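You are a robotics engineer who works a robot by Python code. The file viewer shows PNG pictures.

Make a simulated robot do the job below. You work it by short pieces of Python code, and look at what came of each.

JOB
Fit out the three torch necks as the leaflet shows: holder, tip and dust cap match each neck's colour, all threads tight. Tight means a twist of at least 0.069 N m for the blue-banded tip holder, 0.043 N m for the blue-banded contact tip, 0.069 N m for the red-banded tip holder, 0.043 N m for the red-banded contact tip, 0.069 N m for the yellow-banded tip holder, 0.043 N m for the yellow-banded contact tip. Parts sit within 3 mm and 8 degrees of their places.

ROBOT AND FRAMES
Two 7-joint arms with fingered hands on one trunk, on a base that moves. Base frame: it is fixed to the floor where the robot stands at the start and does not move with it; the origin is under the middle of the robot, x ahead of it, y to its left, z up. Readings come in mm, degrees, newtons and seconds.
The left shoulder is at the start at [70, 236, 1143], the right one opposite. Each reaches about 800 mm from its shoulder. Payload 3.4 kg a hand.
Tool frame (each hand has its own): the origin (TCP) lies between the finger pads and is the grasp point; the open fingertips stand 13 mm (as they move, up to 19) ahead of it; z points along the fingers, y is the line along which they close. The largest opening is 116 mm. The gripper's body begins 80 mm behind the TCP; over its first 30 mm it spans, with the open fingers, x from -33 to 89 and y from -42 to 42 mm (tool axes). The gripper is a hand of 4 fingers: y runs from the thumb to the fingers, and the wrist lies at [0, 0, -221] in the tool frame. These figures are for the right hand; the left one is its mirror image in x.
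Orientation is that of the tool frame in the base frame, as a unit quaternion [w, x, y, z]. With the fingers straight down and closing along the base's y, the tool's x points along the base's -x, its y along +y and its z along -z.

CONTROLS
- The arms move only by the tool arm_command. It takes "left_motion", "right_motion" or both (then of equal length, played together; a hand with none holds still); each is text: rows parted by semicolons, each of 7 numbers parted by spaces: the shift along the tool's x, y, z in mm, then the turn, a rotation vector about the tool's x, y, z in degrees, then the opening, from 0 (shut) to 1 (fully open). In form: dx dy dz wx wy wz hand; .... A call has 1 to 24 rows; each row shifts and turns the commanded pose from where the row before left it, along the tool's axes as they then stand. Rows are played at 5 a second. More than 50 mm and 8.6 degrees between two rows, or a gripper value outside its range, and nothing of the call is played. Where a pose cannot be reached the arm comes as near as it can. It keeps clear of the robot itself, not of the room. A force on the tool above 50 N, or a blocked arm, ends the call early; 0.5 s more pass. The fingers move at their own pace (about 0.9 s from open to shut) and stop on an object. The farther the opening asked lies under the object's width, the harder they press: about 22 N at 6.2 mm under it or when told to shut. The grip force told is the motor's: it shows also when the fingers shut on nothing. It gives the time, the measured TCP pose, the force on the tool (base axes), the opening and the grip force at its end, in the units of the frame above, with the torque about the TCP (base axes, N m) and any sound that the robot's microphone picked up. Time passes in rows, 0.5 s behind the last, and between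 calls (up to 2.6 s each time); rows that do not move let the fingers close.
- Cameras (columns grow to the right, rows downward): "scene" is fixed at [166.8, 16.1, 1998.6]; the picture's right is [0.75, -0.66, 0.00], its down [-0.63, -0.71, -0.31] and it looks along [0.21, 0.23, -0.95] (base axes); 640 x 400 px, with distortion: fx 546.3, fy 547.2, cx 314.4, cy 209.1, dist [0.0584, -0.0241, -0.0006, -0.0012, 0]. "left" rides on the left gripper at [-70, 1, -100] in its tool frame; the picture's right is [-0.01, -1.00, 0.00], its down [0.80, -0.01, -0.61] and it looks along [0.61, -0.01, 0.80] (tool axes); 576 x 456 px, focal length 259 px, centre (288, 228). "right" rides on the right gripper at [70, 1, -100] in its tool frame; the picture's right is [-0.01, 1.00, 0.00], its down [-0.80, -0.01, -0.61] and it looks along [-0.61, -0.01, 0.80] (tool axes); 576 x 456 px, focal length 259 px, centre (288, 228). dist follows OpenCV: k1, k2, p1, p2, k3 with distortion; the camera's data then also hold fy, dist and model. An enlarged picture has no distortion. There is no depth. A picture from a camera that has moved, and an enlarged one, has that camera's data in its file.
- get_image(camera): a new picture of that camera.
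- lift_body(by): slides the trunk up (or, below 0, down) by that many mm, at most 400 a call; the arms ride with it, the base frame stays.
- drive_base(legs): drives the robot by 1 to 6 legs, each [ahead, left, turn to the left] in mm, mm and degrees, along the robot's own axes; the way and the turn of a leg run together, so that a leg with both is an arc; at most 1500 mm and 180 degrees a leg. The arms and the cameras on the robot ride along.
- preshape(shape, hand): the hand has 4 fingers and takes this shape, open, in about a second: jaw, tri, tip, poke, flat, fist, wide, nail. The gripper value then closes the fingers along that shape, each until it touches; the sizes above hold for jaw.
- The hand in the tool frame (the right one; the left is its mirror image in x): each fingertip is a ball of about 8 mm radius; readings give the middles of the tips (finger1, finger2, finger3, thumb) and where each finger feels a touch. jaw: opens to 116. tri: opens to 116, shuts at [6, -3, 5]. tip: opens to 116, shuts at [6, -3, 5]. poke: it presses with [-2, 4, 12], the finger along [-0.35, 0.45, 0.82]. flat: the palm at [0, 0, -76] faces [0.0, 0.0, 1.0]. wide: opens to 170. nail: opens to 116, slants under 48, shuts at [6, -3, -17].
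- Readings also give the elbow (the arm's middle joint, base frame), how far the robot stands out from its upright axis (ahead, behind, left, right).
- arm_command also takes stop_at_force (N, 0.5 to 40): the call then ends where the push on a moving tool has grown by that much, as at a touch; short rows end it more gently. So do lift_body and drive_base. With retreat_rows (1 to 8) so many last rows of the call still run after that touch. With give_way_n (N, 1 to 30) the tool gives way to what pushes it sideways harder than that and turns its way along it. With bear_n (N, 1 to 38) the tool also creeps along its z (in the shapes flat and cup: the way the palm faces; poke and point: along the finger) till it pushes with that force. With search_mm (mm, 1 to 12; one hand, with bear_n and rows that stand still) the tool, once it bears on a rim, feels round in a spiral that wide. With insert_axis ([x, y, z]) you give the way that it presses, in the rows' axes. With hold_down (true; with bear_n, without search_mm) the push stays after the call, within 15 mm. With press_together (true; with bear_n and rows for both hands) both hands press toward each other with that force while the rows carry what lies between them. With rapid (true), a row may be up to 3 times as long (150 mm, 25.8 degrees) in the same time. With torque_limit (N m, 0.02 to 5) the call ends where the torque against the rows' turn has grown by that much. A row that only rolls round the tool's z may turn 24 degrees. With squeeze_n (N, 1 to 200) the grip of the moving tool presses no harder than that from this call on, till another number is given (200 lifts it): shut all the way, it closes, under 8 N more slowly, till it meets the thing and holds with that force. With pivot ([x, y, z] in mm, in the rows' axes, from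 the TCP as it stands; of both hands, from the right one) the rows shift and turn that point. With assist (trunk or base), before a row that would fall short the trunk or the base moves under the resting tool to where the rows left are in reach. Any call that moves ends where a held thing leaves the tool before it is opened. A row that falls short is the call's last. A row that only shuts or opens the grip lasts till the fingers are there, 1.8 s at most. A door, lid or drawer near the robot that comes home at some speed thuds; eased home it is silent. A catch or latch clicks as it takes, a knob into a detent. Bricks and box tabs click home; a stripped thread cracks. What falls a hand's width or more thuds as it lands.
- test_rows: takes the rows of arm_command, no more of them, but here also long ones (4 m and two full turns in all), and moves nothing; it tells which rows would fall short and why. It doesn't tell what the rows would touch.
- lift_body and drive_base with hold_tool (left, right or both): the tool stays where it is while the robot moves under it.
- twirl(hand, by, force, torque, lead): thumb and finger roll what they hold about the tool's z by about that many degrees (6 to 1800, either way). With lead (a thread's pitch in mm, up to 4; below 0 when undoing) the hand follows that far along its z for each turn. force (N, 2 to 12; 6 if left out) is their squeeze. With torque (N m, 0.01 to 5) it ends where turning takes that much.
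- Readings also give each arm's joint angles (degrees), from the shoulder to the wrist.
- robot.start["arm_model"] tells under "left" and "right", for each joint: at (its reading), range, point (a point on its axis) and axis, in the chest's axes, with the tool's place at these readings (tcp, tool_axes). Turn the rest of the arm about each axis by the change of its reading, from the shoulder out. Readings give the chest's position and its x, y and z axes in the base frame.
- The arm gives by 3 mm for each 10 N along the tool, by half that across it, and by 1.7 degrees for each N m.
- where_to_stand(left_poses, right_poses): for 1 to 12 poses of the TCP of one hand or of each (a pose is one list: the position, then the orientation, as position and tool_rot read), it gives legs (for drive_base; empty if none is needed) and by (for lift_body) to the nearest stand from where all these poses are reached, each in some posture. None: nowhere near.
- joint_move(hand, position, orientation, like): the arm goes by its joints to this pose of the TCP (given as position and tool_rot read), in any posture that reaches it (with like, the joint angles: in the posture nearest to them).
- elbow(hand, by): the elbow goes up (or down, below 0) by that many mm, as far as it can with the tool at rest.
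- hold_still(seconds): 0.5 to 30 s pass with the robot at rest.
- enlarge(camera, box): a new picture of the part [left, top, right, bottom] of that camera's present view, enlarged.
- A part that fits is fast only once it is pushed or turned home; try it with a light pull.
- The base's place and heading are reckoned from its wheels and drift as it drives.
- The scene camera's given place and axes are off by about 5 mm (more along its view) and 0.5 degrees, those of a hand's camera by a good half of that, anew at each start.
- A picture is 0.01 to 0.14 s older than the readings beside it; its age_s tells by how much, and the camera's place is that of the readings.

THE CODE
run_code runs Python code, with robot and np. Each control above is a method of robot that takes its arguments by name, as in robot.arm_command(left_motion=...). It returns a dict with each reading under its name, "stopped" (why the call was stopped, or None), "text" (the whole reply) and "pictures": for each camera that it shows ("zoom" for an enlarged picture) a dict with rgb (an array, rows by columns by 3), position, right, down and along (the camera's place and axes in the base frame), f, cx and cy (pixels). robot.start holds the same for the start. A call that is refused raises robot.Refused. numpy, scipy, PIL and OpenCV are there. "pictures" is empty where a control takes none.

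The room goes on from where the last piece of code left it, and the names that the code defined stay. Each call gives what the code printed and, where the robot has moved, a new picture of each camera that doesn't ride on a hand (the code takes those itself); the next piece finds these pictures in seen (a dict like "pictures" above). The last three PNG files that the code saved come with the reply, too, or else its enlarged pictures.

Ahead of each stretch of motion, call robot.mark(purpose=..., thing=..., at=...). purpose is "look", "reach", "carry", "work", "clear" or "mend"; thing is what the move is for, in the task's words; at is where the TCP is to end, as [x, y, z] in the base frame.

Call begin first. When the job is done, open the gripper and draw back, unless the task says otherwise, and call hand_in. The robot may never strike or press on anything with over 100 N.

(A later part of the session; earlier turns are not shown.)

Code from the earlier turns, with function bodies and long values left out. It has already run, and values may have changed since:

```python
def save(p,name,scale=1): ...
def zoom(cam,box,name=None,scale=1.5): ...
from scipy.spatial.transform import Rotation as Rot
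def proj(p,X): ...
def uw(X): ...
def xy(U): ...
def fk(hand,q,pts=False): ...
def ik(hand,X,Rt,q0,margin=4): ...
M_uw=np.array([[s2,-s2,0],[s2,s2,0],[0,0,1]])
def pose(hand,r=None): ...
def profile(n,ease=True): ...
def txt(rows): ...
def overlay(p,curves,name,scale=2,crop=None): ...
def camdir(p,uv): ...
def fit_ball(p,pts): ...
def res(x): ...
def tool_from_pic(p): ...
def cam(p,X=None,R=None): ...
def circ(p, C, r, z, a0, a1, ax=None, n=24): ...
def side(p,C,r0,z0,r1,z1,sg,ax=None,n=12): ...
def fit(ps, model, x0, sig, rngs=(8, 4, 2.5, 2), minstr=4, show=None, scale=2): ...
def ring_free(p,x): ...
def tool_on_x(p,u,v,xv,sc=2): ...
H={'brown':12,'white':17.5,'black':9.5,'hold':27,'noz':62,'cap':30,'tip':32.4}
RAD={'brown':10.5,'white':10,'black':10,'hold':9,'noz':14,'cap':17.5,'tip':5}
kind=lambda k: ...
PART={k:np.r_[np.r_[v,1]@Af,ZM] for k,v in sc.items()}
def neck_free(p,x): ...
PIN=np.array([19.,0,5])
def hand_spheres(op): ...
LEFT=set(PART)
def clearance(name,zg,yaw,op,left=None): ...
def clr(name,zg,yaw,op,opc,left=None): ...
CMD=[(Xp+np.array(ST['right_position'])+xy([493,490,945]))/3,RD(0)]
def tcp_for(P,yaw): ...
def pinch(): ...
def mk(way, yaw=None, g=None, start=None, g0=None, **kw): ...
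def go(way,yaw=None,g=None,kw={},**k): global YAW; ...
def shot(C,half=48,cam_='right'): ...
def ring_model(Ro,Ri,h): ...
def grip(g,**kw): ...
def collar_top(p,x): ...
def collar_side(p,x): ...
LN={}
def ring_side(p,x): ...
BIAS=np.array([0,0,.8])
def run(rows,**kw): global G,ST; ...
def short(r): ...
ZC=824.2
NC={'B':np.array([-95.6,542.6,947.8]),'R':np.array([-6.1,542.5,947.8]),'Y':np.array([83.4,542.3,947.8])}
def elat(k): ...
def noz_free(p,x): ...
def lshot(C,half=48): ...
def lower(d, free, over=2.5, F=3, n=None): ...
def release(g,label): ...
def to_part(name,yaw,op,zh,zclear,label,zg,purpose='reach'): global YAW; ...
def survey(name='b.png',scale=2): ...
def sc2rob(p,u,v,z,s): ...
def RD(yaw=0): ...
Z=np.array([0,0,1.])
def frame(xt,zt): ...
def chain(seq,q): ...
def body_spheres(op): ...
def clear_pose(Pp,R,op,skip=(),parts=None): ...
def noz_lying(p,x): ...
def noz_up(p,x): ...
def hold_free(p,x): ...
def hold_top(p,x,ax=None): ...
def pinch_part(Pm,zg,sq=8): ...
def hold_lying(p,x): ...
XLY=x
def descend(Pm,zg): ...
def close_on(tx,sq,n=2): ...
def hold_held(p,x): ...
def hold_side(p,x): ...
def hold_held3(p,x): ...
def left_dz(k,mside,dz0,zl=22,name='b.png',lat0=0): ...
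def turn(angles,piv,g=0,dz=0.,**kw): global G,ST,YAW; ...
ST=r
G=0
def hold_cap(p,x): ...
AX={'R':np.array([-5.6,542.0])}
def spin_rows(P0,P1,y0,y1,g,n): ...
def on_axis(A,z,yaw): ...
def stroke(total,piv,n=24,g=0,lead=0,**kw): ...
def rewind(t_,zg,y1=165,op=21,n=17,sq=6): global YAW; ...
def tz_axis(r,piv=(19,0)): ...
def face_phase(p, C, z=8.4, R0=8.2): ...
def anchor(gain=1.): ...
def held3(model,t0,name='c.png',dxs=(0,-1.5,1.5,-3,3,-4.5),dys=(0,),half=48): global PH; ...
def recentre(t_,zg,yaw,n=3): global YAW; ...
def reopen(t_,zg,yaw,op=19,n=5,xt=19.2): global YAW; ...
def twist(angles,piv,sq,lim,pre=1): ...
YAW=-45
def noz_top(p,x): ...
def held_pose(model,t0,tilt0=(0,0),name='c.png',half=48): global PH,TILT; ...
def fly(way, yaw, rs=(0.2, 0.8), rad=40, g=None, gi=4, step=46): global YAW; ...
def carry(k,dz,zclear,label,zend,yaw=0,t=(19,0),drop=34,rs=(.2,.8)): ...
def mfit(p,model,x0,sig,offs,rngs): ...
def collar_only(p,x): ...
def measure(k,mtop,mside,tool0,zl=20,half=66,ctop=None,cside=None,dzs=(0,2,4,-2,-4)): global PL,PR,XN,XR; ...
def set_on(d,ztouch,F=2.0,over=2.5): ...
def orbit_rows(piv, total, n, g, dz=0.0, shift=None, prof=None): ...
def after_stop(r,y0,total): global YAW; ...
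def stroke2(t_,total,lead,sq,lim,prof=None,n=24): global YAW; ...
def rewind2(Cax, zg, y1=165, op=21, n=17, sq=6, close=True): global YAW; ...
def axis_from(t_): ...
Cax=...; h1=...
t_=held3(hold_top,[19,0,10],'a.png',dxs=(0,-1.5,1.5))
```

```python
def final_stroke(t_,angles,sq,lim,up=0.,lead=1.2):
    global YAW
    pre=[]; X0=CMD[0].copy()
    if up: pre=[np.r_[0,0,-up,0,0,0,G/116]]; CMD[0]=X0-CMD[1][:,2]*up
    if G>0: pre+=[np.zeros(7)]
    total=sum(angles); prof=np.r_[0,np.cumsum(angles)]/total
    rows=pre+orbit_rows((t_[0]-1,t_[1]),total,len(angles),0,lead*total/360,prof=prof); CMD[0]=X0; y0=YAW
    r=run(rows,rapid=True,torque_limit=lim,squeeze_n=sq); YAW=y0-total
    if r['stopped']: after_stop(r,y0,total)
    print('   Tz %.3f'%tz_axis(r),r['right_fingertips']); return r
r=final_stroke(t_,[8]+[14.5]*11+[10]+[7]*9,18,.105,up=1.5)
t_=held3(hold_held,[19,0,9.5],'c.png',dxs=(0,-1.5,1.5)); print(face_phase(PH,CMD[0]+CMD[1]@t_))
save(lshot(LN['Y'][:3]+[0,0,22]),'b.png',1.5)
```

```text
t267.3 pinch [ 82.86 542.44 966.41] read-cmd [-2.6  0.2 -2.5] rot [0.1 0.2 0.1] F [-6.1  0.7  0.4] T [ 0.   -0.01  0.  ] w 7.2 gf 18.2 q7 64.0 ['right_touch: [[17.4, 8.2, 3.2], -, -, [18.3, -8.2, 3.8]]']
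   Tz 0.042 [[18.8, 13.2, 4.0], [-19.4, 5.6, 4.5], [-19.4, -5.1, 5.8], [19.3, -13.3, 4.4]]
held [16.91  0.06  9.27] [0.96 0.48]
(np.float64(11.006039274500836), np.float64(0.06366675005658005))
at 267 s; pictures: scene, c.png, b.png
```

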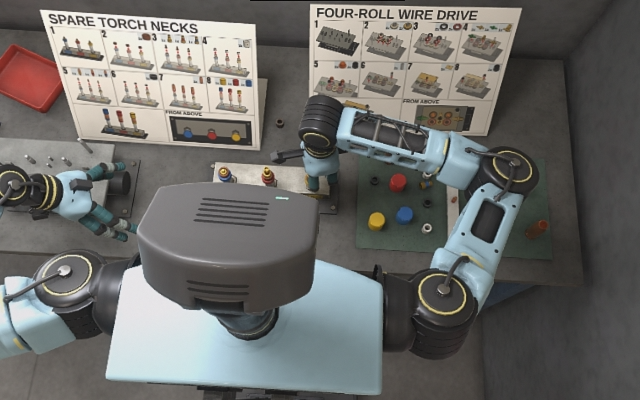

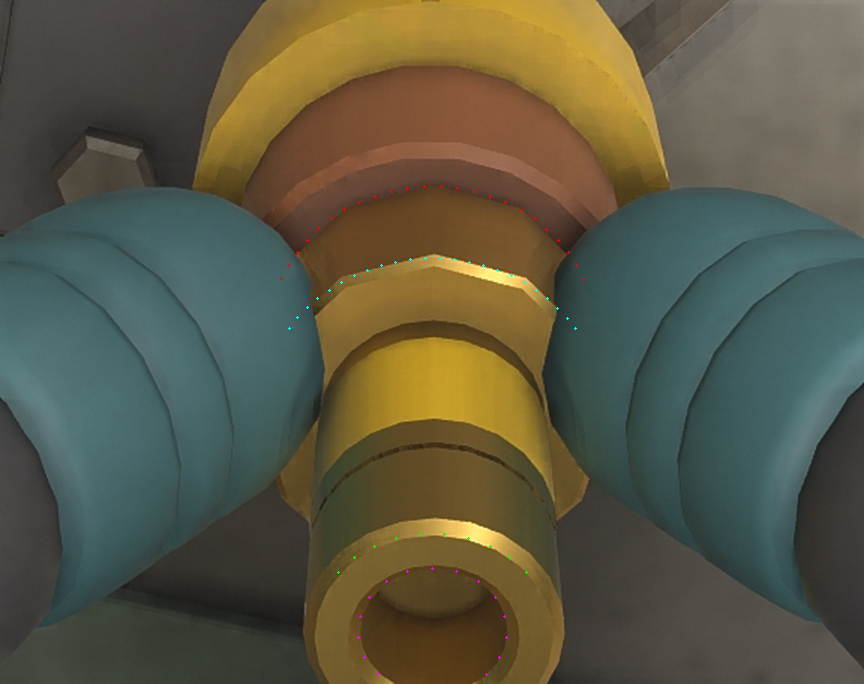

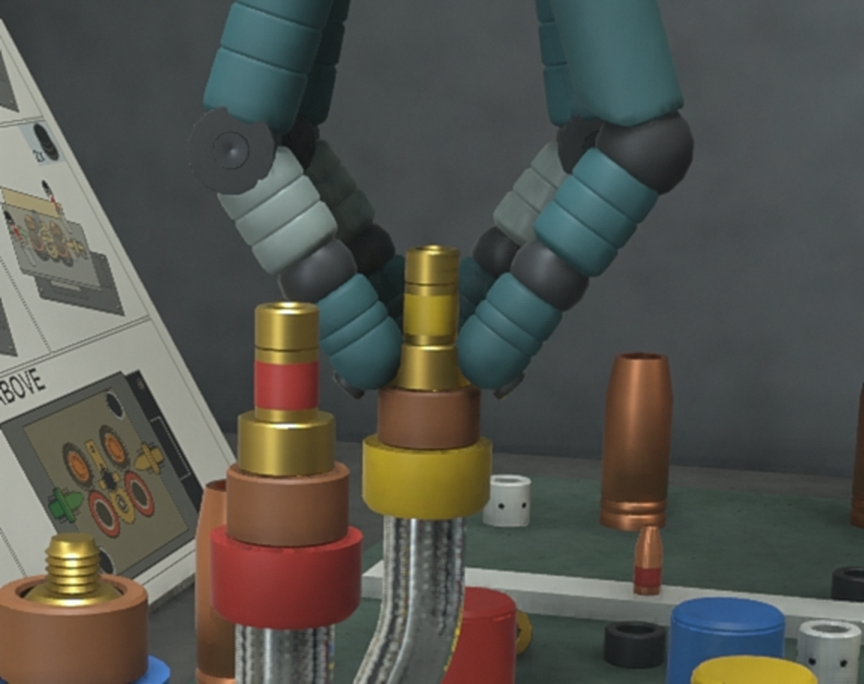

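```python
def hold_upper(p,x):
    C=x[:3]
    return [side(p,C,5.5,21,5.5,27,1,n=6),side(p,C,5.5,21,5.5,27,-1,n=6),circ(p,C,5.0,27.8,110,250,n=14)]
left_dz('R',hold_upper,12.2,name=None); left_dz('Y',hold_upper,12.2,name=None)
reopen(np.array([19.,0,9.3]),4.9,-30,op=26,n=6)
t_=held3(hold_top,[19,0,10],'a.png'); print(face_phase(PH,CMD[0]+CMD[1]@t_))
left_dz('R',hold_upper,12.2,name=None); left_dz('Y',hold_upper,12.2)
```

```text
left: lat 0.20 dz 11.72 [0.45 0.88] [0.17 1.  ]
left: lat 0.16 dz 10.84 [0.29 0.92] [0.25 1.  ]
t270.2 pinch [ 83.43 541.99 967.01] read-cmd [ 0.5 -0.  -1.6] rot [ 0.1 -0.1  0.3] F [ 0.5  0.2 -0.1] T [-0.02  0.01 -0.01] w 24.7 gf 0.0 q7 17.8 []
held [19.43  0.59 10.27] [0.75 0.87]
(np.float64(12.980663840132104), np.float64(0.030399132154193004))
left: lat 0.38 dz 11.77 [0.47 0.85] [0.14 1.  ]
left: lat 0.11 dz 11.85 [0.32 0.98] [0.27 1.  ]
at 270 s; pictures: scene, a.png, b.png
```

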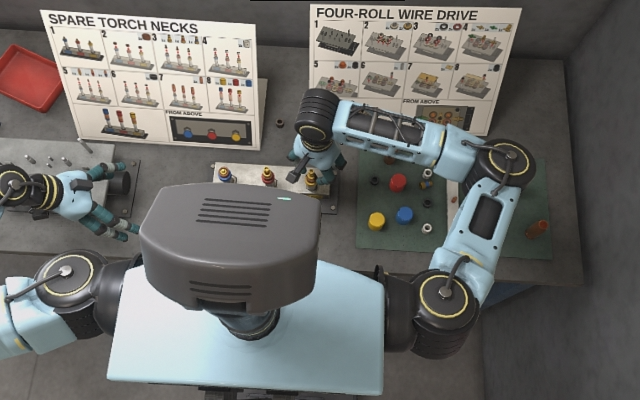

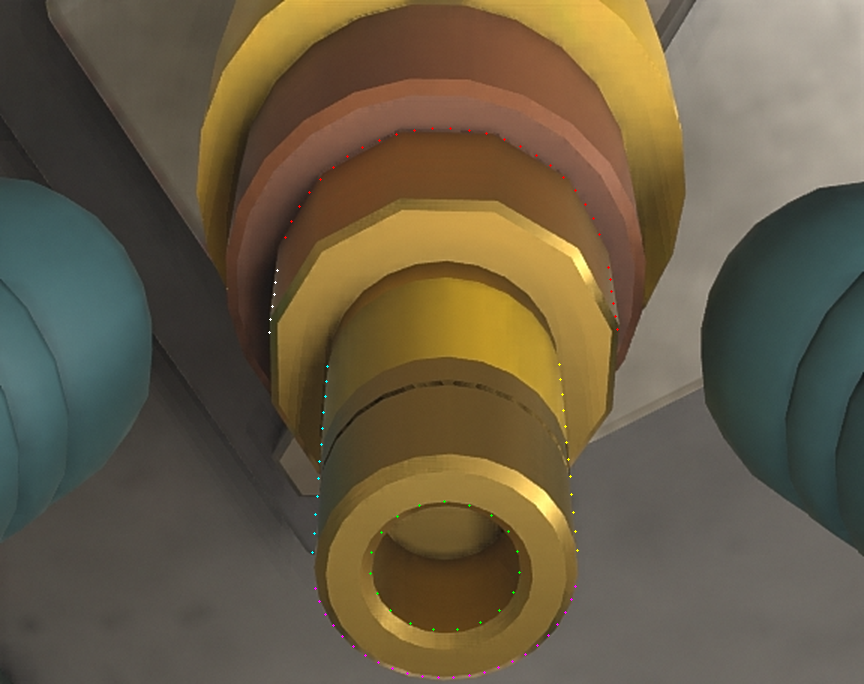

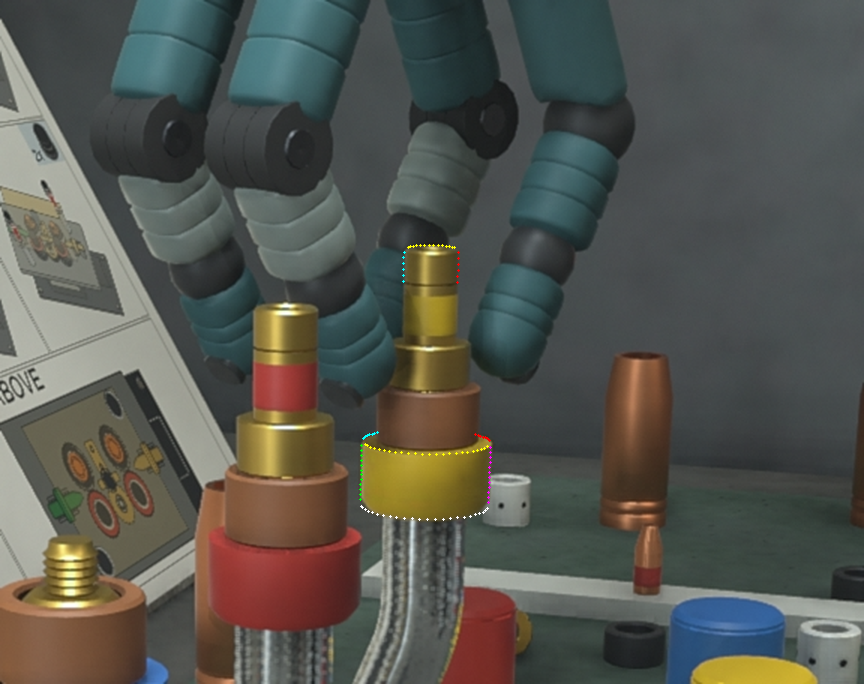

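```python
r=final_stroke(t_,[4]+[6]*11,18,.105,up=-.6)
t_=held3(hold_held,[19,0,9.5],'c.png',dxs=(0,-1.5,1.5)); print(face_phase(PH,CMD[0]+CMD[1]@t_))
left_dz('Y',hold_upper,11.8)
```

```text
planned end [ 82.54 542.3  966.18]
t274.0 pinch [ 82.76 543.72 966.19] read-cmd [-2.5  0.4 -2.8] rot [-0.1  0.1  9.6] F [-3.7 -0.3 -0.7] T [0.02 0.02 0.08] w 7.3 gf 17.5 q7 79.5 ['right_touch: [[17.0, 10.2, 5.1], -, -, [18.1, -7.4, 3.4]]', 'stopped in row 13 (right hand): the torque grew by the amount asked; the commanded pose is now the measured one']
   stopped after 60 deg
   Tz 0.074 [[18.8, 14.5, 4.8], [-19.7, 5.5, 3.4], [-18.7, -5.2, 3.9], [17.9, -11.1, 3.7]]
held [18.51  0.14  9.71] [0.68 0.31]
(np.float64(21.92471623606164), np.float64(0.02156044566461192))
left: lat 0.12 dz 11.66 [0.29 0.89] [0.11 1.  ]
at 274 s; pictures: scene, c.png, b.png
```

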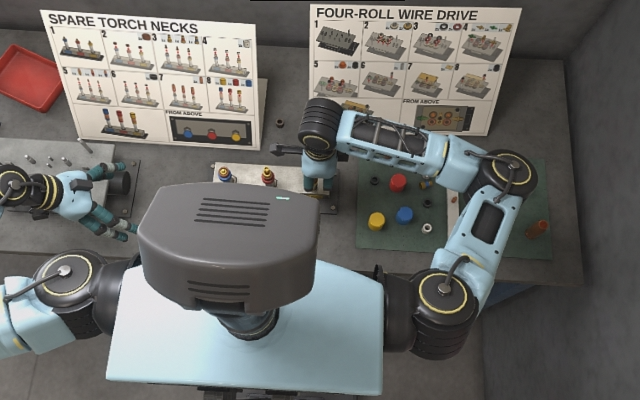

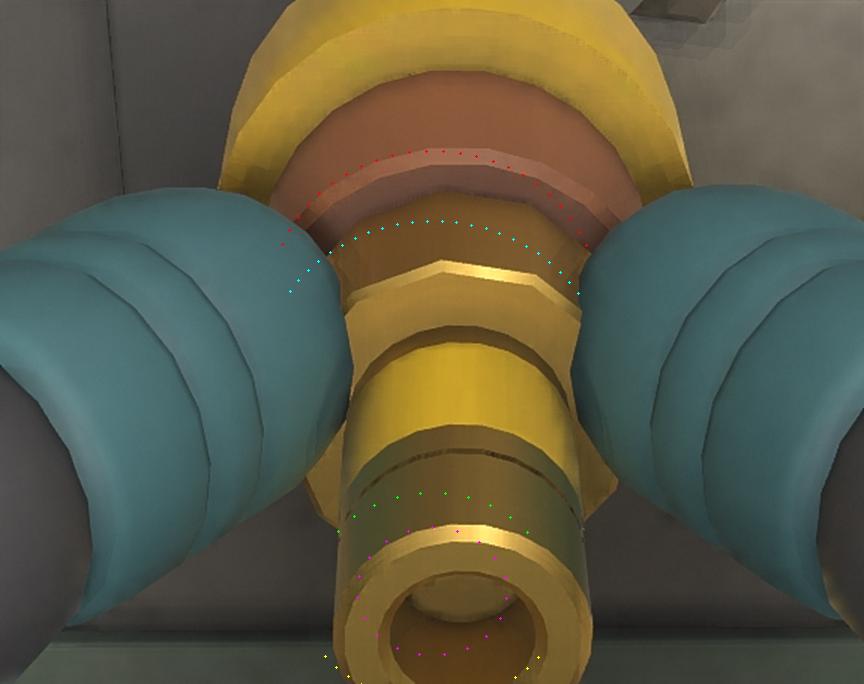

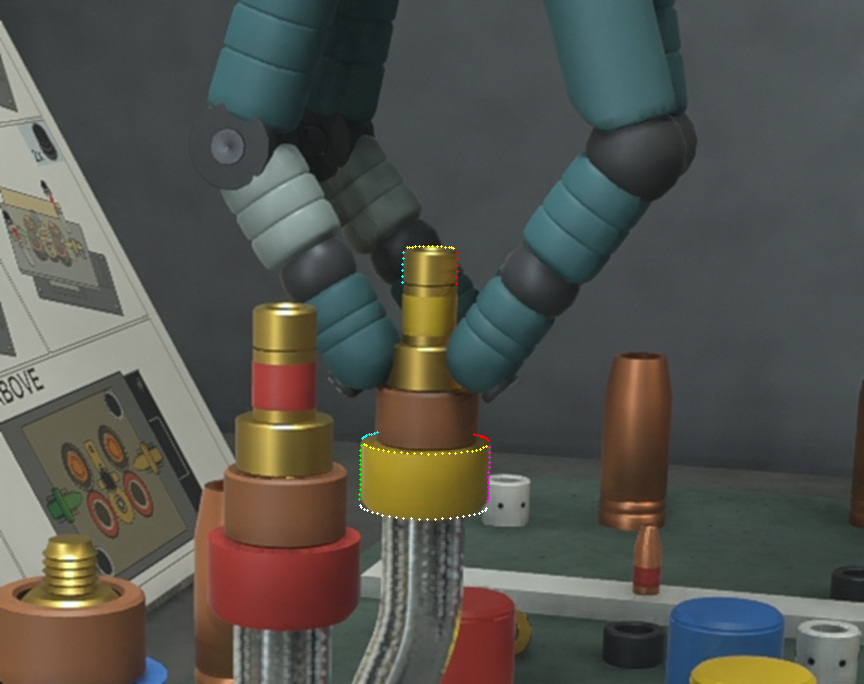

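```python
release(27,'yellow-banded tip holder')
Xc=np.array(ST['chest position']); Rc=np.array(ST['chest axes']).T
def RH(hd,up):
    d_=xy([np.cos(np.radians(hd)),np.sin(np.radians(hd)),0]); u_=np.radians(up)
    return frame(-Z*np.cos(u_)+d_*np.sin(u_),d_*np.cos(u_)+Z*np.sin(u_))
q0=np.array([50,50,-70,110,65,-85,20.])
for up in (10,0):
  for hd in (130,120,110,100,90,80):
    R=RH(hd,up); q,e=ik('right',Rc.T@(xy([-96,543,972])-R@PIN-Xc),Rc.T@R,np.array([40,10,-70,70,20,-60,0.]))
    print(up,hd,q.round(0),round(e,1),'elbow',uw(Xc+Rc@fk('right',q,True)[2][3]).round(0),'wrist',uw(Xc+Rc@fk('right',q,True)[2][5]).round(0))
m4=zoom('scene',[390,150,470,225],'a.png',1.5)
```

```text
t275.4 pinch [ 79.92 541.   962.62] read-cmd [2.4 0.3 0.9] rot [ 0.  -0.1  0.3] F [ 1.2 -0.2  0. ] T [-0.01  0.    0.03] w 26.1 gf 0.1 q7 79.2 ['right_mean force: [-0.67, 0.32, 0.15]']
10 130 [  47.   18. -114.  103.  -71.  -69.   25.] 0.0 elbow [ 324.  418. 1074.] wrist [ 49. 370. 951.]
10 120 [  44.   11. -114.  100.  -66.  -80.   19.] 0.0 elbow [ 294.  412. 1061.] wrist [ 17. 347. 951.]
10 110 [  43.    4. -115.   94.  -62.  -92.   16.] 0.0 elbow [ 258.  407. 1055.] wrist [-19. 330. 951.]
10 100 [  42.   -5. -116.   87.  -56. -102.   14.] 0.0 elbow [ 218.  401. 1056.] wrist [-57. 320. 951.]
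10 90 [  41.  -13. -116.   78.  -50. -111.   14.] 0.0 elbow [ 179.  391. 1060.] wrist [-96. 317. 951.]
10 80 [  31.  -18. -107.   66.  -60. -111.   11.] 0.0 elbow [ 153.  351. 1045.] wrist [-135.  320.  951.]
0 130 [  41.   22. -103.  111.  -60.  -59.   11.] 0.0 elbow [ 345.  396. 1061.] wrist [ 50. 370. 991.]
0 120 [  41.   15. -106.  108.  -57.  -74.    8.] 0.0 elbow [ 310.  401. 1055.] wrist [ 17. 347. 991.]
0 110 [  41.    7. -109.  102.  -53.  -88.    7.] 0.0 elbow [ 271.  404. 1053.] wrist [-19. 330. 991.]
0 100 [  42.   -2. -110.   95.  -48. -100.    8.] 0.0 elbow [ 229.  404. 1056.] wrist [-57. 320. 991.]
0 90 [  43.  -11. -112.   86.  -43. -110.   11.] 0.0 elbow [ 188.  400. 1064.] wrist [-96. 317. 991.]
0 80 [  33.  -17. -103.   75.  -52. -111.    7.] 0.0 elbow [ 161.  361. 1047.] wrist [-135.  320.  991.]
at 275 s; pictures: scene, a.png
```

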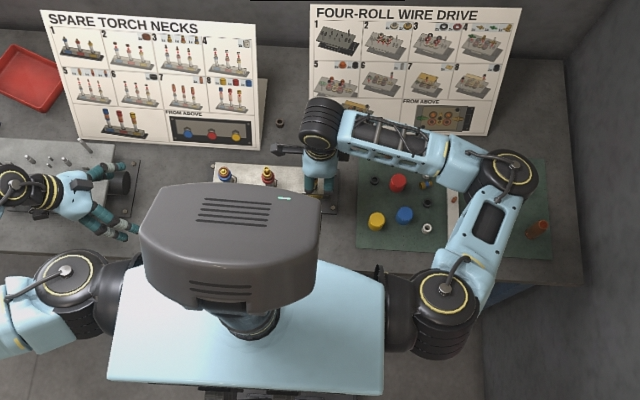

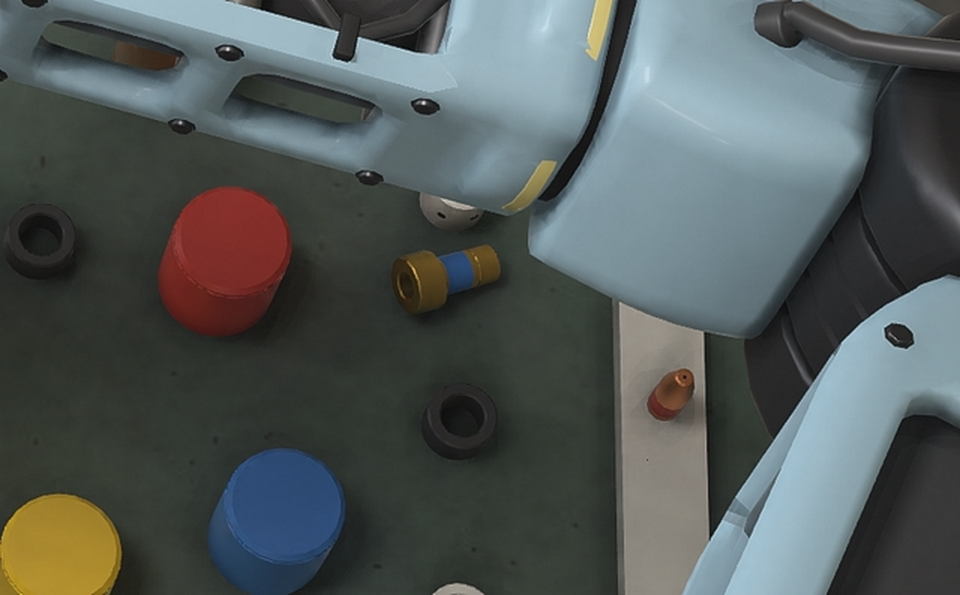

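```python
anchor(.5)
azh=np.radians(XLY[3]); elh=np.radians(XLY[4]); axh=np.array([np.cos(azh)*np.cos(elh),np.sin(azh)*np.cos(elh),np.sin(elh)])
PGh=uw(XLY[:3])+axh*4.3
robot.mark(purpose='mend',thing='fallen blue-banded tip holder',at=list(tcp_for(PGh,-72)))
P0=pinch()
fly([np.r_[P0[:2],1030],np.array([190,555,1020.]),np.r_[PGh[:2],945],PGh+[0,0,42]],-72,g=23,gi=3)
pw=survey('b.png',1.5)
p=shot(xy(PGh+axh*9),half=60)
x,q=mfit(p,hold_lying,XLY,[3,3,1.5,4,2],[CMD[1]@np.array([a_,b_,0.]) for a_ in (0,2,-2) for b_ in (0,2,-2)],(14,8,4,2.5,2)); print(uw(x[:3]),x[3:],q); XLY2=x
overlay(p,[proj(p,c_) for c_ in hold_lying(p,x)],'a.png',1.5)
p2=shot(xy(PART['whiteA']+[0,0,10]),half=48); save(p2,'c.png',1.5)
```

```text
t278.9 pinch [334.61 583.66 875.23] read-cmd [ 0.2  1.3 -0.2] rot [ 0.2  0.1 -0.1] F [0.3 0.6 0.7] T [-0.04  0.   -0.01] w 22.3 gf 0.0 q7 19.4 []
[330.24 580.44 835.69] [ 22.04 -10.59] [0.36 0.93]
at 279 s; pictures: scene, b.png, a.png, c.png
```

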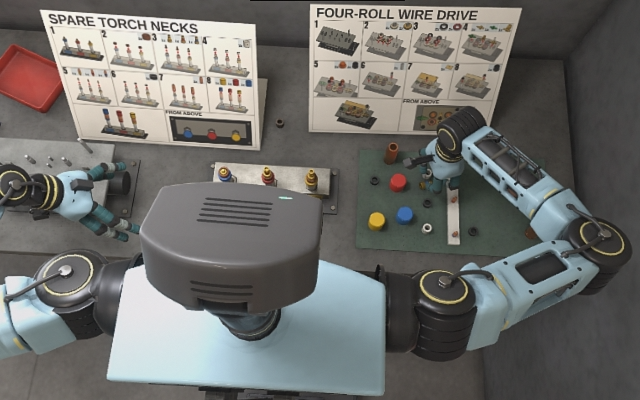

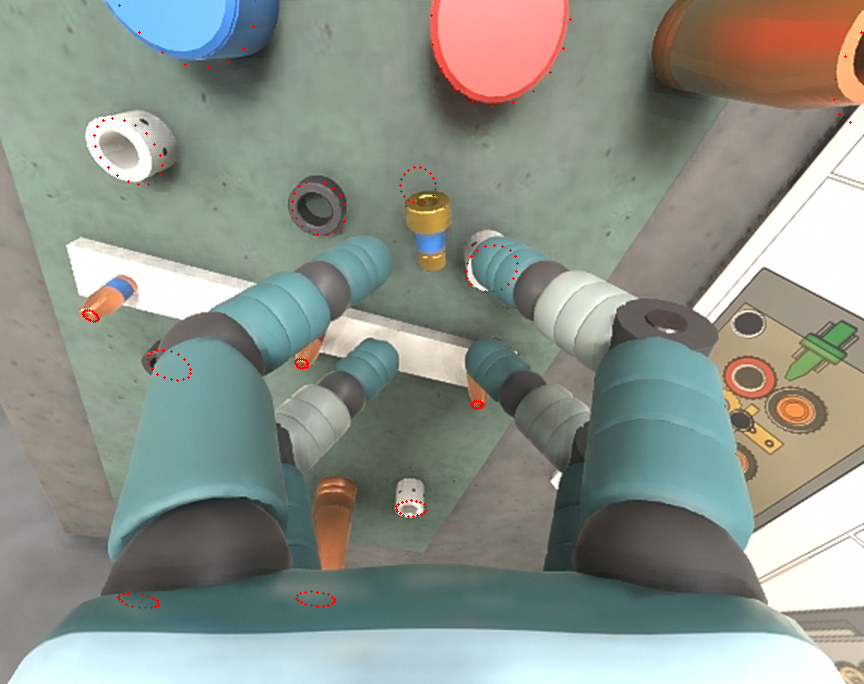

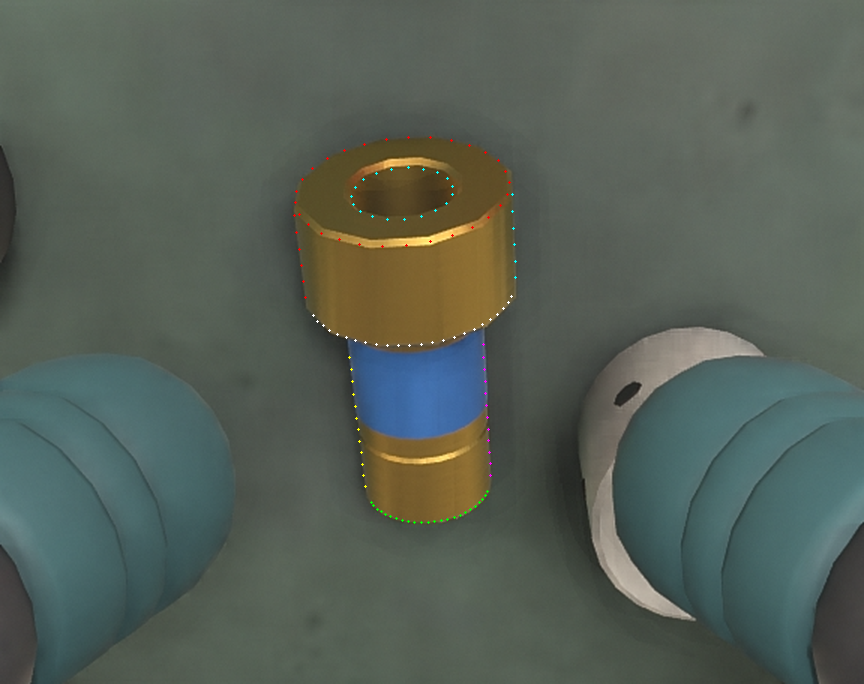

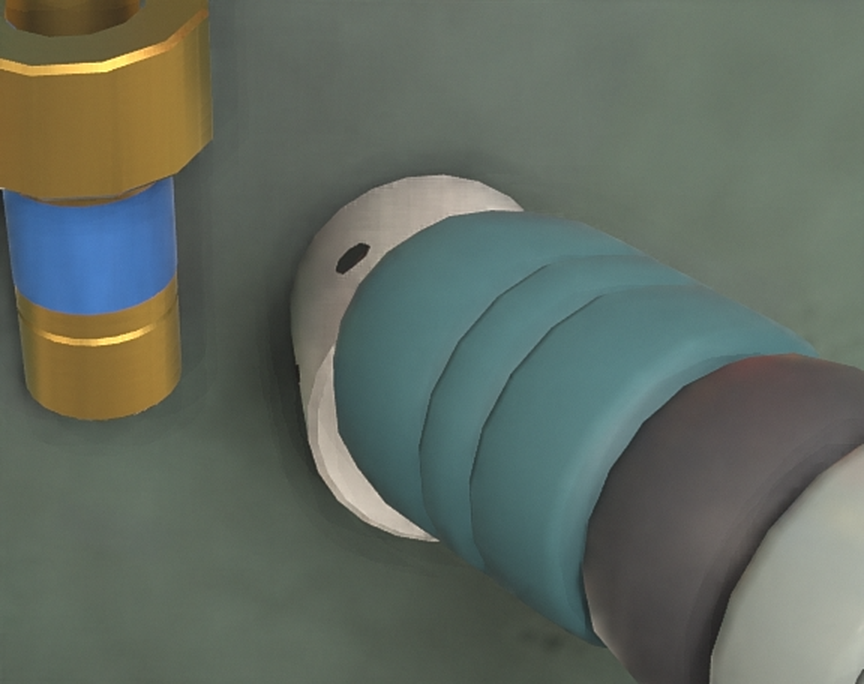

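```python
import inspect
print(XLY2, uw(XLY2[:3]))
p=survey('a.png',2)
ps=shot(XLY2[:3],half=60)
overlay(ps,[proj(ps,c_) for c_ in hold_lying(ps,XLY2)],'b.png',2)
save(robot.get_image(camera='scene')['pictures']['scene'],'c.png',2)
```

```text
[643.95 176.92 835.69  22.04 -10.59] [330.24 580.44 835.69]
at 279 s; pictures: a.png, b.png, c.png
```

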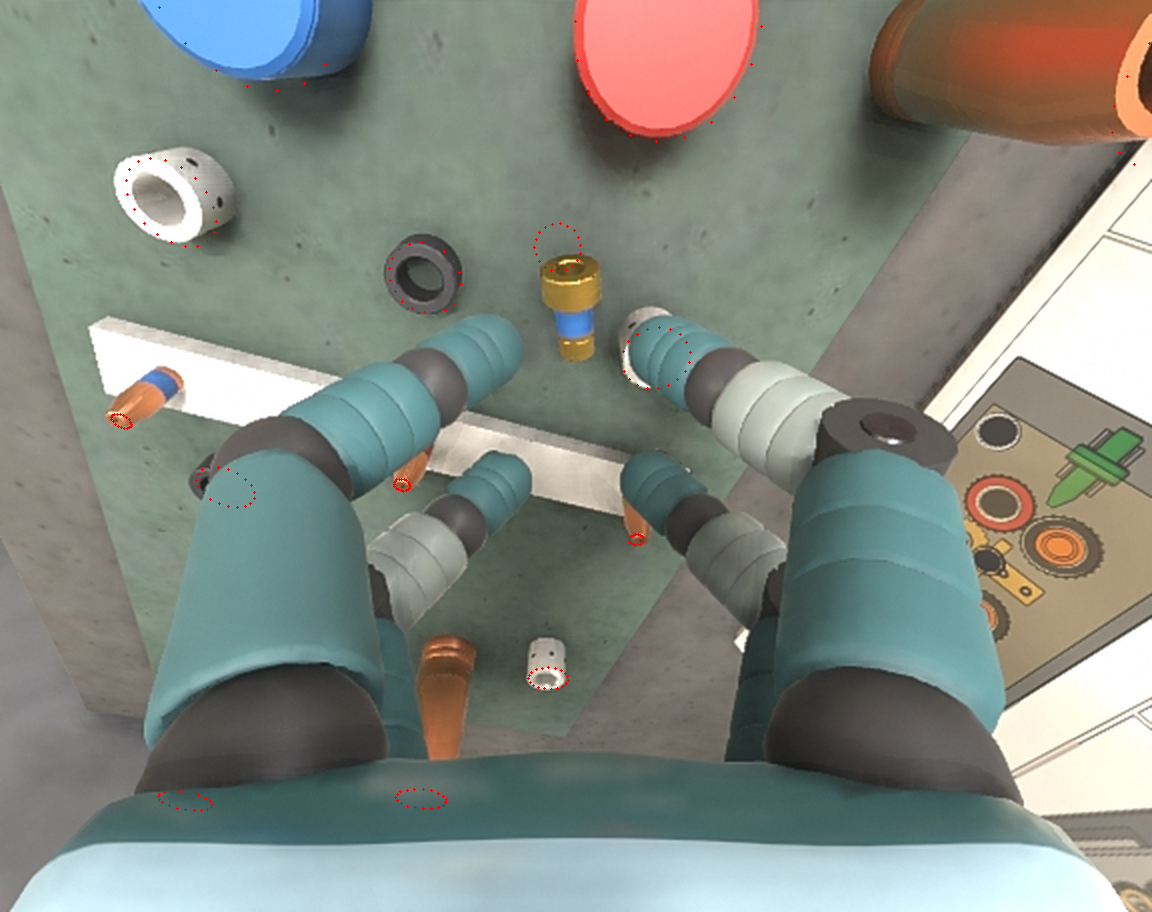

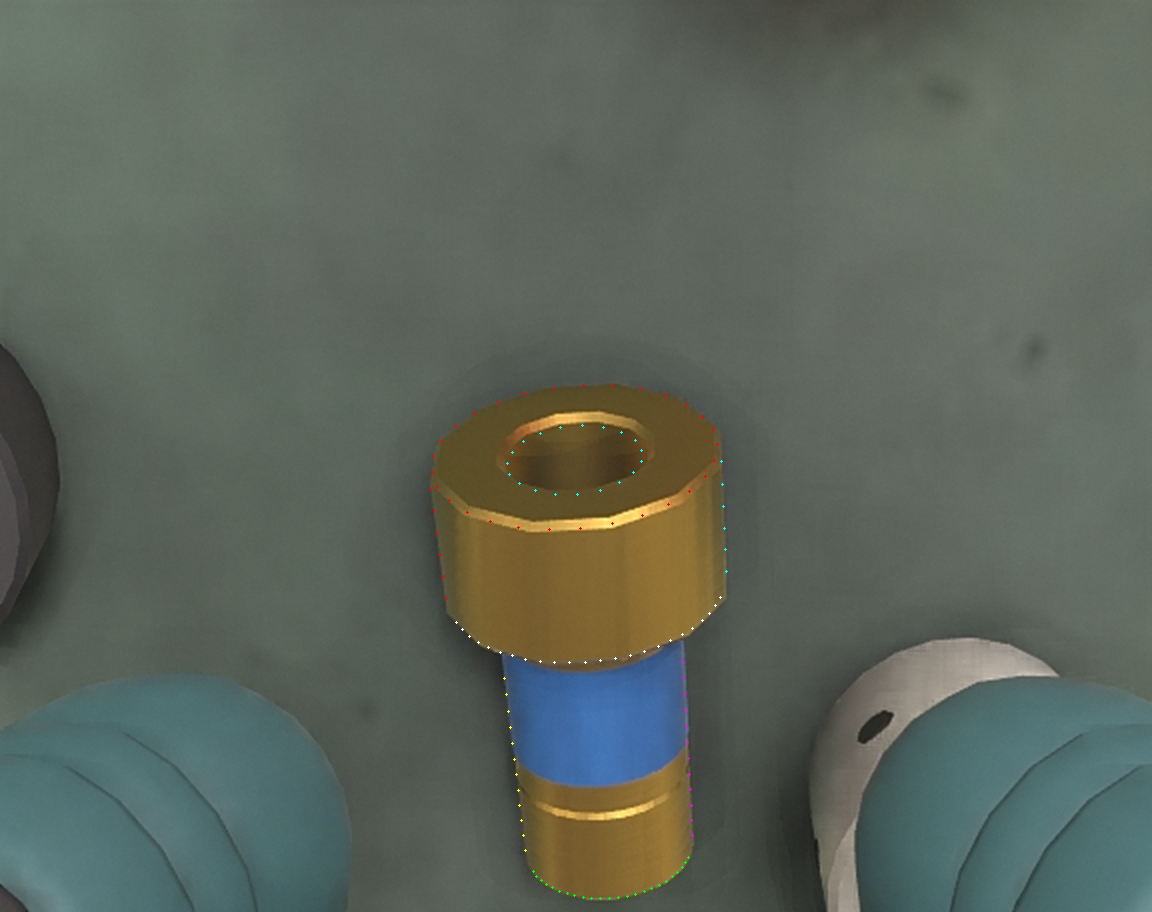

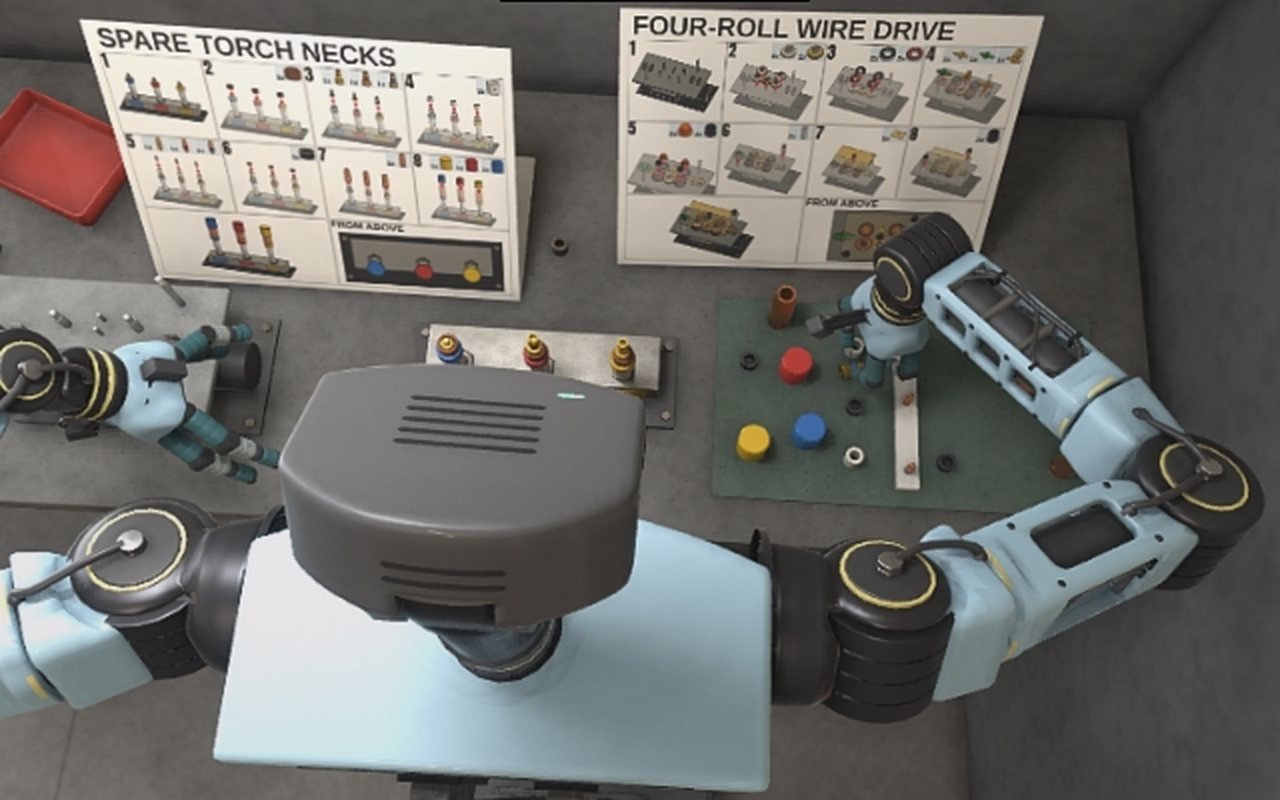

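```python
az_,el=np.radians(XLY2[3:5]); axu=np.array([np.cos(az_)*np.cos(el),np.sin(az_)*np.cos(el),np.sin(el)])
Pg=uw(XLY2[:3])+axu*4.3; Pg[2]=834.9; print(Pg)
robot.mark(purpose='mend',thing='blue-banded tip holder',at=list(tcp_for(Pg,YAW)))
r=go([np.r_[Pg[:2],858],Pg],n=8,rad=6,kw=dict(stop_at_force=3))
print(r['right_fingertips'],r['stopped'])
ps=shot(XLY2[:3],half=60)
XLY3,q=fit(ps,hold_lying,XLY2,[2,2,2,4,3],rngs=(14,8,4,2.5,2),show='a.png'); print(uw(XLY3[:3]),XLY3[3:],q,'tool',CMD[1].T@(XLY3[:3]-CMD[0]))
p=survey('b.png',1.5)
```

```text
[334.16 582.03 834.9 ]
t281.1 pinch [334.16 582.03 834.9 ] read-cmd [-0.3  1.6  1.4] rot [ 0.2  0.1 -0.1] F [-0.4  0.4 -0.1] T [0.   0.01 0.  ] w 22.3 gf 0.0 q7 19.0 []
[[18.9, 19.0, 4.6], [-18.9, 18.9, 4.6], [-19.3, -18.5, 4.8], [20.0, -19.0, 5.2]] None
[330.4  580.38 834.83] [ 22.14 -10.72] [0.56 0.76] tool [23.08 -0.4   5.07]
at 281 s; pictures: scene, a.png, b.png
```

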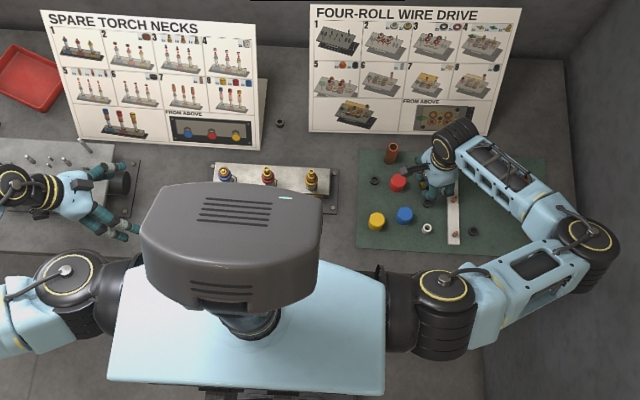

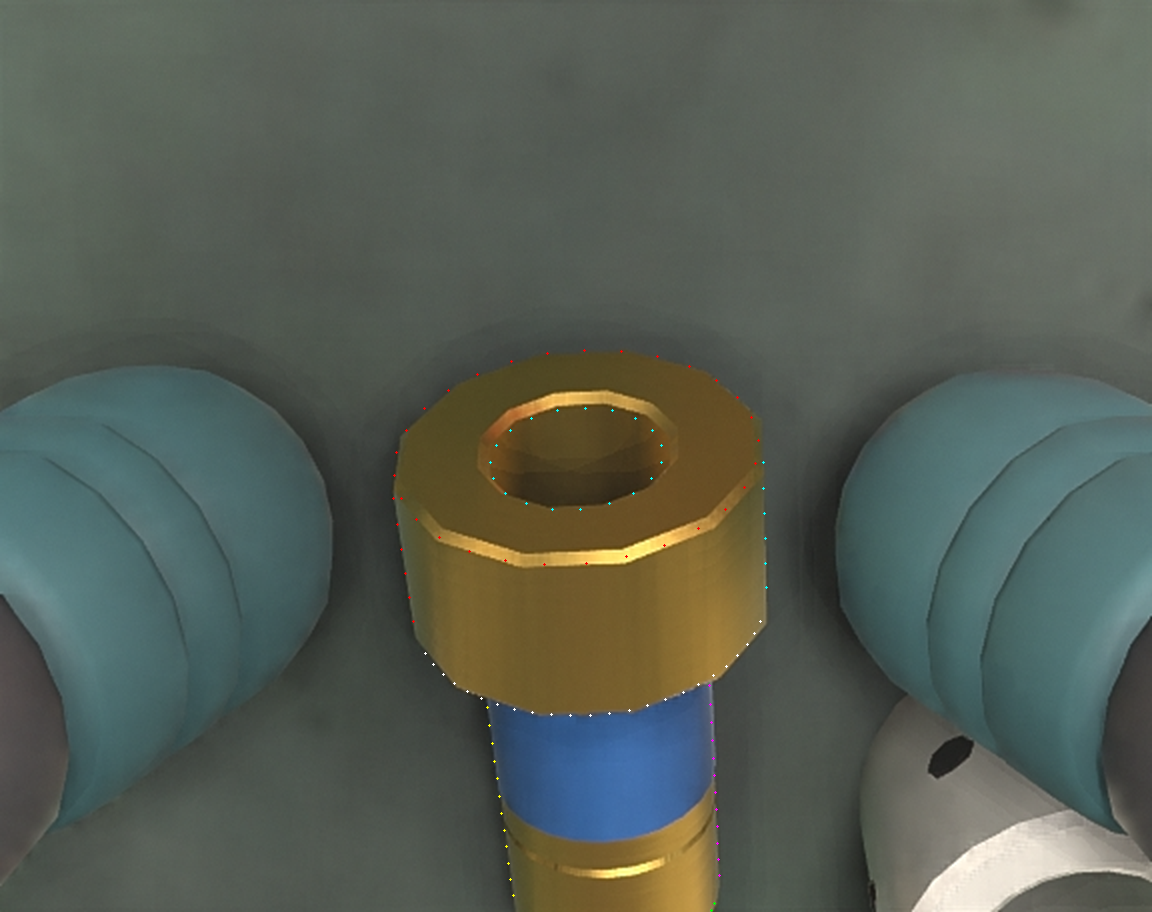

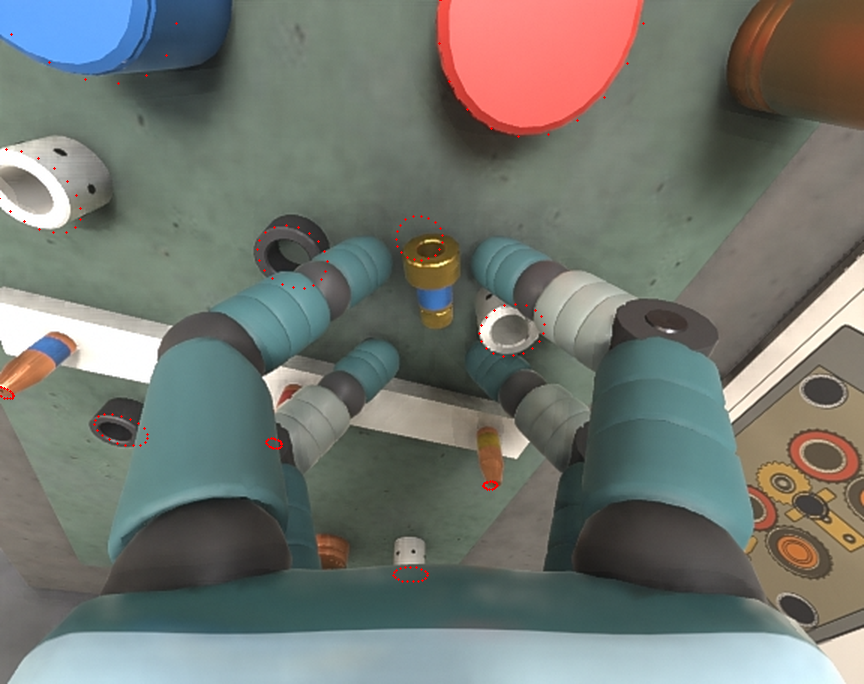

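```python
robot.mark(purpose='mend',thing='blue-banded tip holder',at=list(tcp_for(pinch()+[0,0,40],YAW)))
r=run([np.r_[0,0,.8,0,0,0,G/116],np.zeros(7),np.zeros(7),np.zeros(7)],squeeze_n=6); print(r['right_fingertips'])
ps=shot(XLY3[:3],half=60)
XLY4,q=fit(ps,hold_lying,XLY3,[2,2,2,4,3],rngs=(14,8,4,2.5,2),show='a.png'); print(uw(XLY4[:3]),XLY4[3:],q,'tool',CMD[1].T@(XLY4[:3]-CMD[0]))
print([l for l in r['text'].split('\n') if 'touch' in l])
```

```text
t282.6 pinch [334.16 582.03 834.1 ] read-cmd [0.1 2.7 0.1] rot [ 0.2  0.1 -0.1] F [-0.8 -0.3  0.1] T [ 0.01 -0.01  0.01] w 8.2 gf 6.4 q7 18.9 ['right_mean force: [0.0, -0.18, 0.28]', 'right_touch: [[17.5, 9.4, 4.0], -, -, [18.7, -6.8, 4.7]]']
[[19.4, 15.2, 3.9], [-18.7, 6.1, 4.0], [-19.2, -6.3, 4.7], [19.3, -13.0, 3.4]]
[329.9  581.56 835.62] [ 18.52 -11.1 ] [0.65 0.65] tool [23.19  0.87  3.48]
['right_touch: [[17.5, 9.4, 4.0], -, -, [18.7, -6.8, 4.7]]']
at 283 s; pictures: scene, a.png
```

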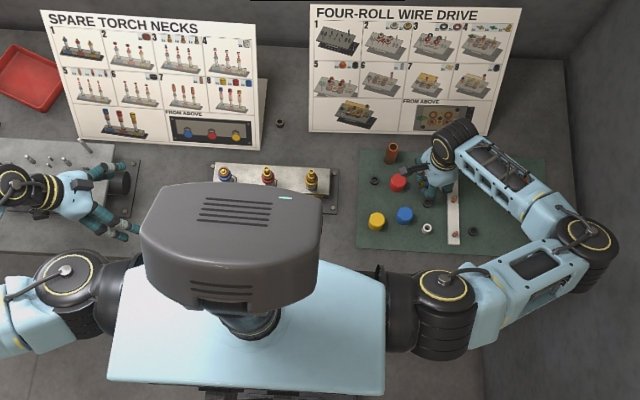

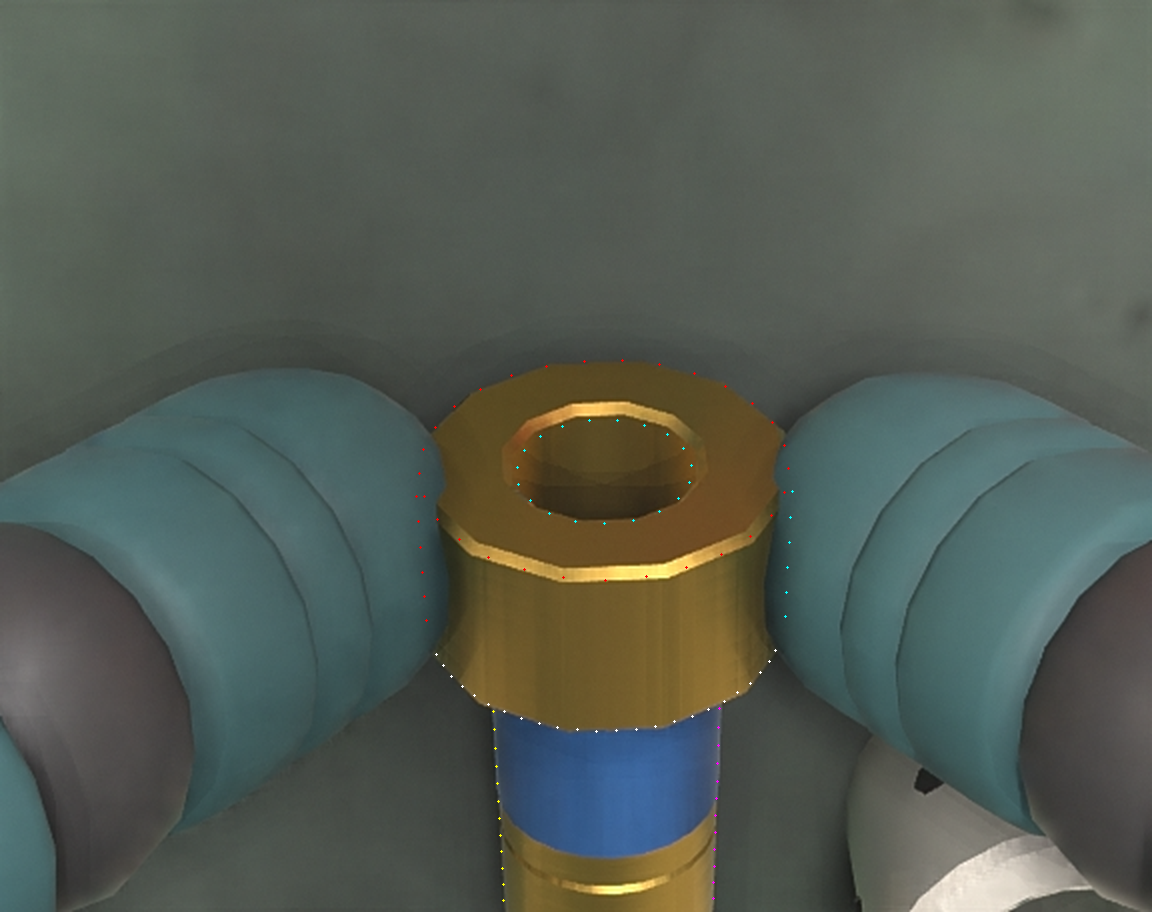

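```python
LEFT.discard('holdB')
TOP={'B':19.5,'R':40.,'Y':40.}   # stack heights above the collars
RST={'B':13.5,'R':13.5,'Y':13.5}
def obst_clear(X,R,op,skip=()):
    S=np.vstack([body_spheres(op),[(0,0,z_,45) for z_ in (-160,-190,-221)]]); Pw=(S[:,:3])@(M_uw@R).T+uw(X); best=(99,None)
    cyl=[(k,PART[k][:2],RAD[kind(k)],ZC+H[kind(k)]) for k in LEFT]+[('neck'+k,NC[k][:2],RST[k],NC[k][2]+TOP[k]) for k in 'BRY']
    for k,c_,r_,zt in cyl:
        if k in skip: continue
        d=np.linalg.norm(Pw[:,:2]-c_,axis=1)-r_; dz=np.maximum(Pw[:,2]-zt,0); v=(np.hypot(np.maximum(d,0),dz)-S[:,3]).min()
        if v<best[0]: best=(round(float(v),1),k)
    for k,(u0,u1,w0,w1,zt) in dict(table=(-900,900,383,900,ZC),rack=(-125,135,480,600,870),leaf=(-500,700,690,900,1100)).items():
        if k in skip: continue
        d=np.hypot(np.maximum(np.maximum(u0-Pw[:,0],Pw[:,0]-u1),0),np.maximum(np.maximum(w0-Pw[:,1],Pw[:,1]-w1),0)); v=(np.hypot(d,np.maximum(Pw[:,2]-zt,0))-S[:,3]).min()
        if v<best[0]: best=(round(float(v),1),k)
    return best
def path_clear(rows,skip=(),start=None,op=None):
    X,R=start or CMD; out=[]
    for w in rows:
        X=X+R@w[:3]; R=R@Rot.from_rotvec(np.radians(w[3:6])).as_matrix(); out.append(obst_clear(X,R,op or max(w[6]*116,12),skip))
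    return out
for hd in (125,120,115,110,100,90,80,70):
    R_=RH(hd,11); X_=tcp_for(NC['B']+[0,0,21.6],R_); print(hd,obst_clear(X_,R_,24,skip=('neckB',)), np.degrees(Rot.from_matrix(CMD[1].T@R_).magnitude()).round(0))
Rg=RH(115,11); E=np.r_[AX['B'],NC['B'][2]+19.5+4.3+10]
rows=mk([np.r_[pinch()[:2],960],[230,500,1040],[-40,470,1040],np.r_[E[:2]+[6,-12],1025],E],Rg,rs=(.16,.8),rad=45)
print(len(rows),path_clear(rows,skip=('neckB',)))
print(robot.test_rows(right_motion=txt(rows))['text'])
```

```text
125 (4.0, 'neckR') 136.0
120 (8.4, 'neckR') 133.0
115 (13.5, 'neckR') 130.0
110 (17.1, 'rack') 128.0
100 (20.1, 'rack') 123.0
90 (21.2, 'rack') 118.0
80 (20.1, 'rack') 114.0
70 (17.2, 'rack') 110.0
27 [(4.1, 'whiteA'), (21.3, 'whiteA'), (42.5, 'leaf'), (42.6, 'leaf'), (46.9, 'leaf'), (60.1, 'leaf'), (78.3, 'leaf'), (98.8, 'leaf'), (99, None), (99, None), (99, None), (99, None), (91.3, 'neckY'), (75.9, 'neckY'), (66.0, 'neckY'), (61.8, 'neckY'), (57.3, 'neckY'), (60.6, 'neckY'), (70.4, 'neckY'), (64.9, 'neckR'), (61.8, 'neckR'), (57.2, 'neckR'), (47.2, 'neckR'), (33.2, 'neckR'), (18.3, 'neckR'), (14.8, 'neckR'), (14.1, 'neckR')]
Traceback (most recent call last):
  File "code99", line 27, in <module>
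    print(robot.test_rows(right_motion=txt(rows))['text'])
          ~~~~~~~~~~~~~~~^^^^^^^^^^^^^^^^^^^^^^^^
Refused: the rows must be a list of 1 to 24 entries
at 283 s; pictures: none, as the robot has not moved
```

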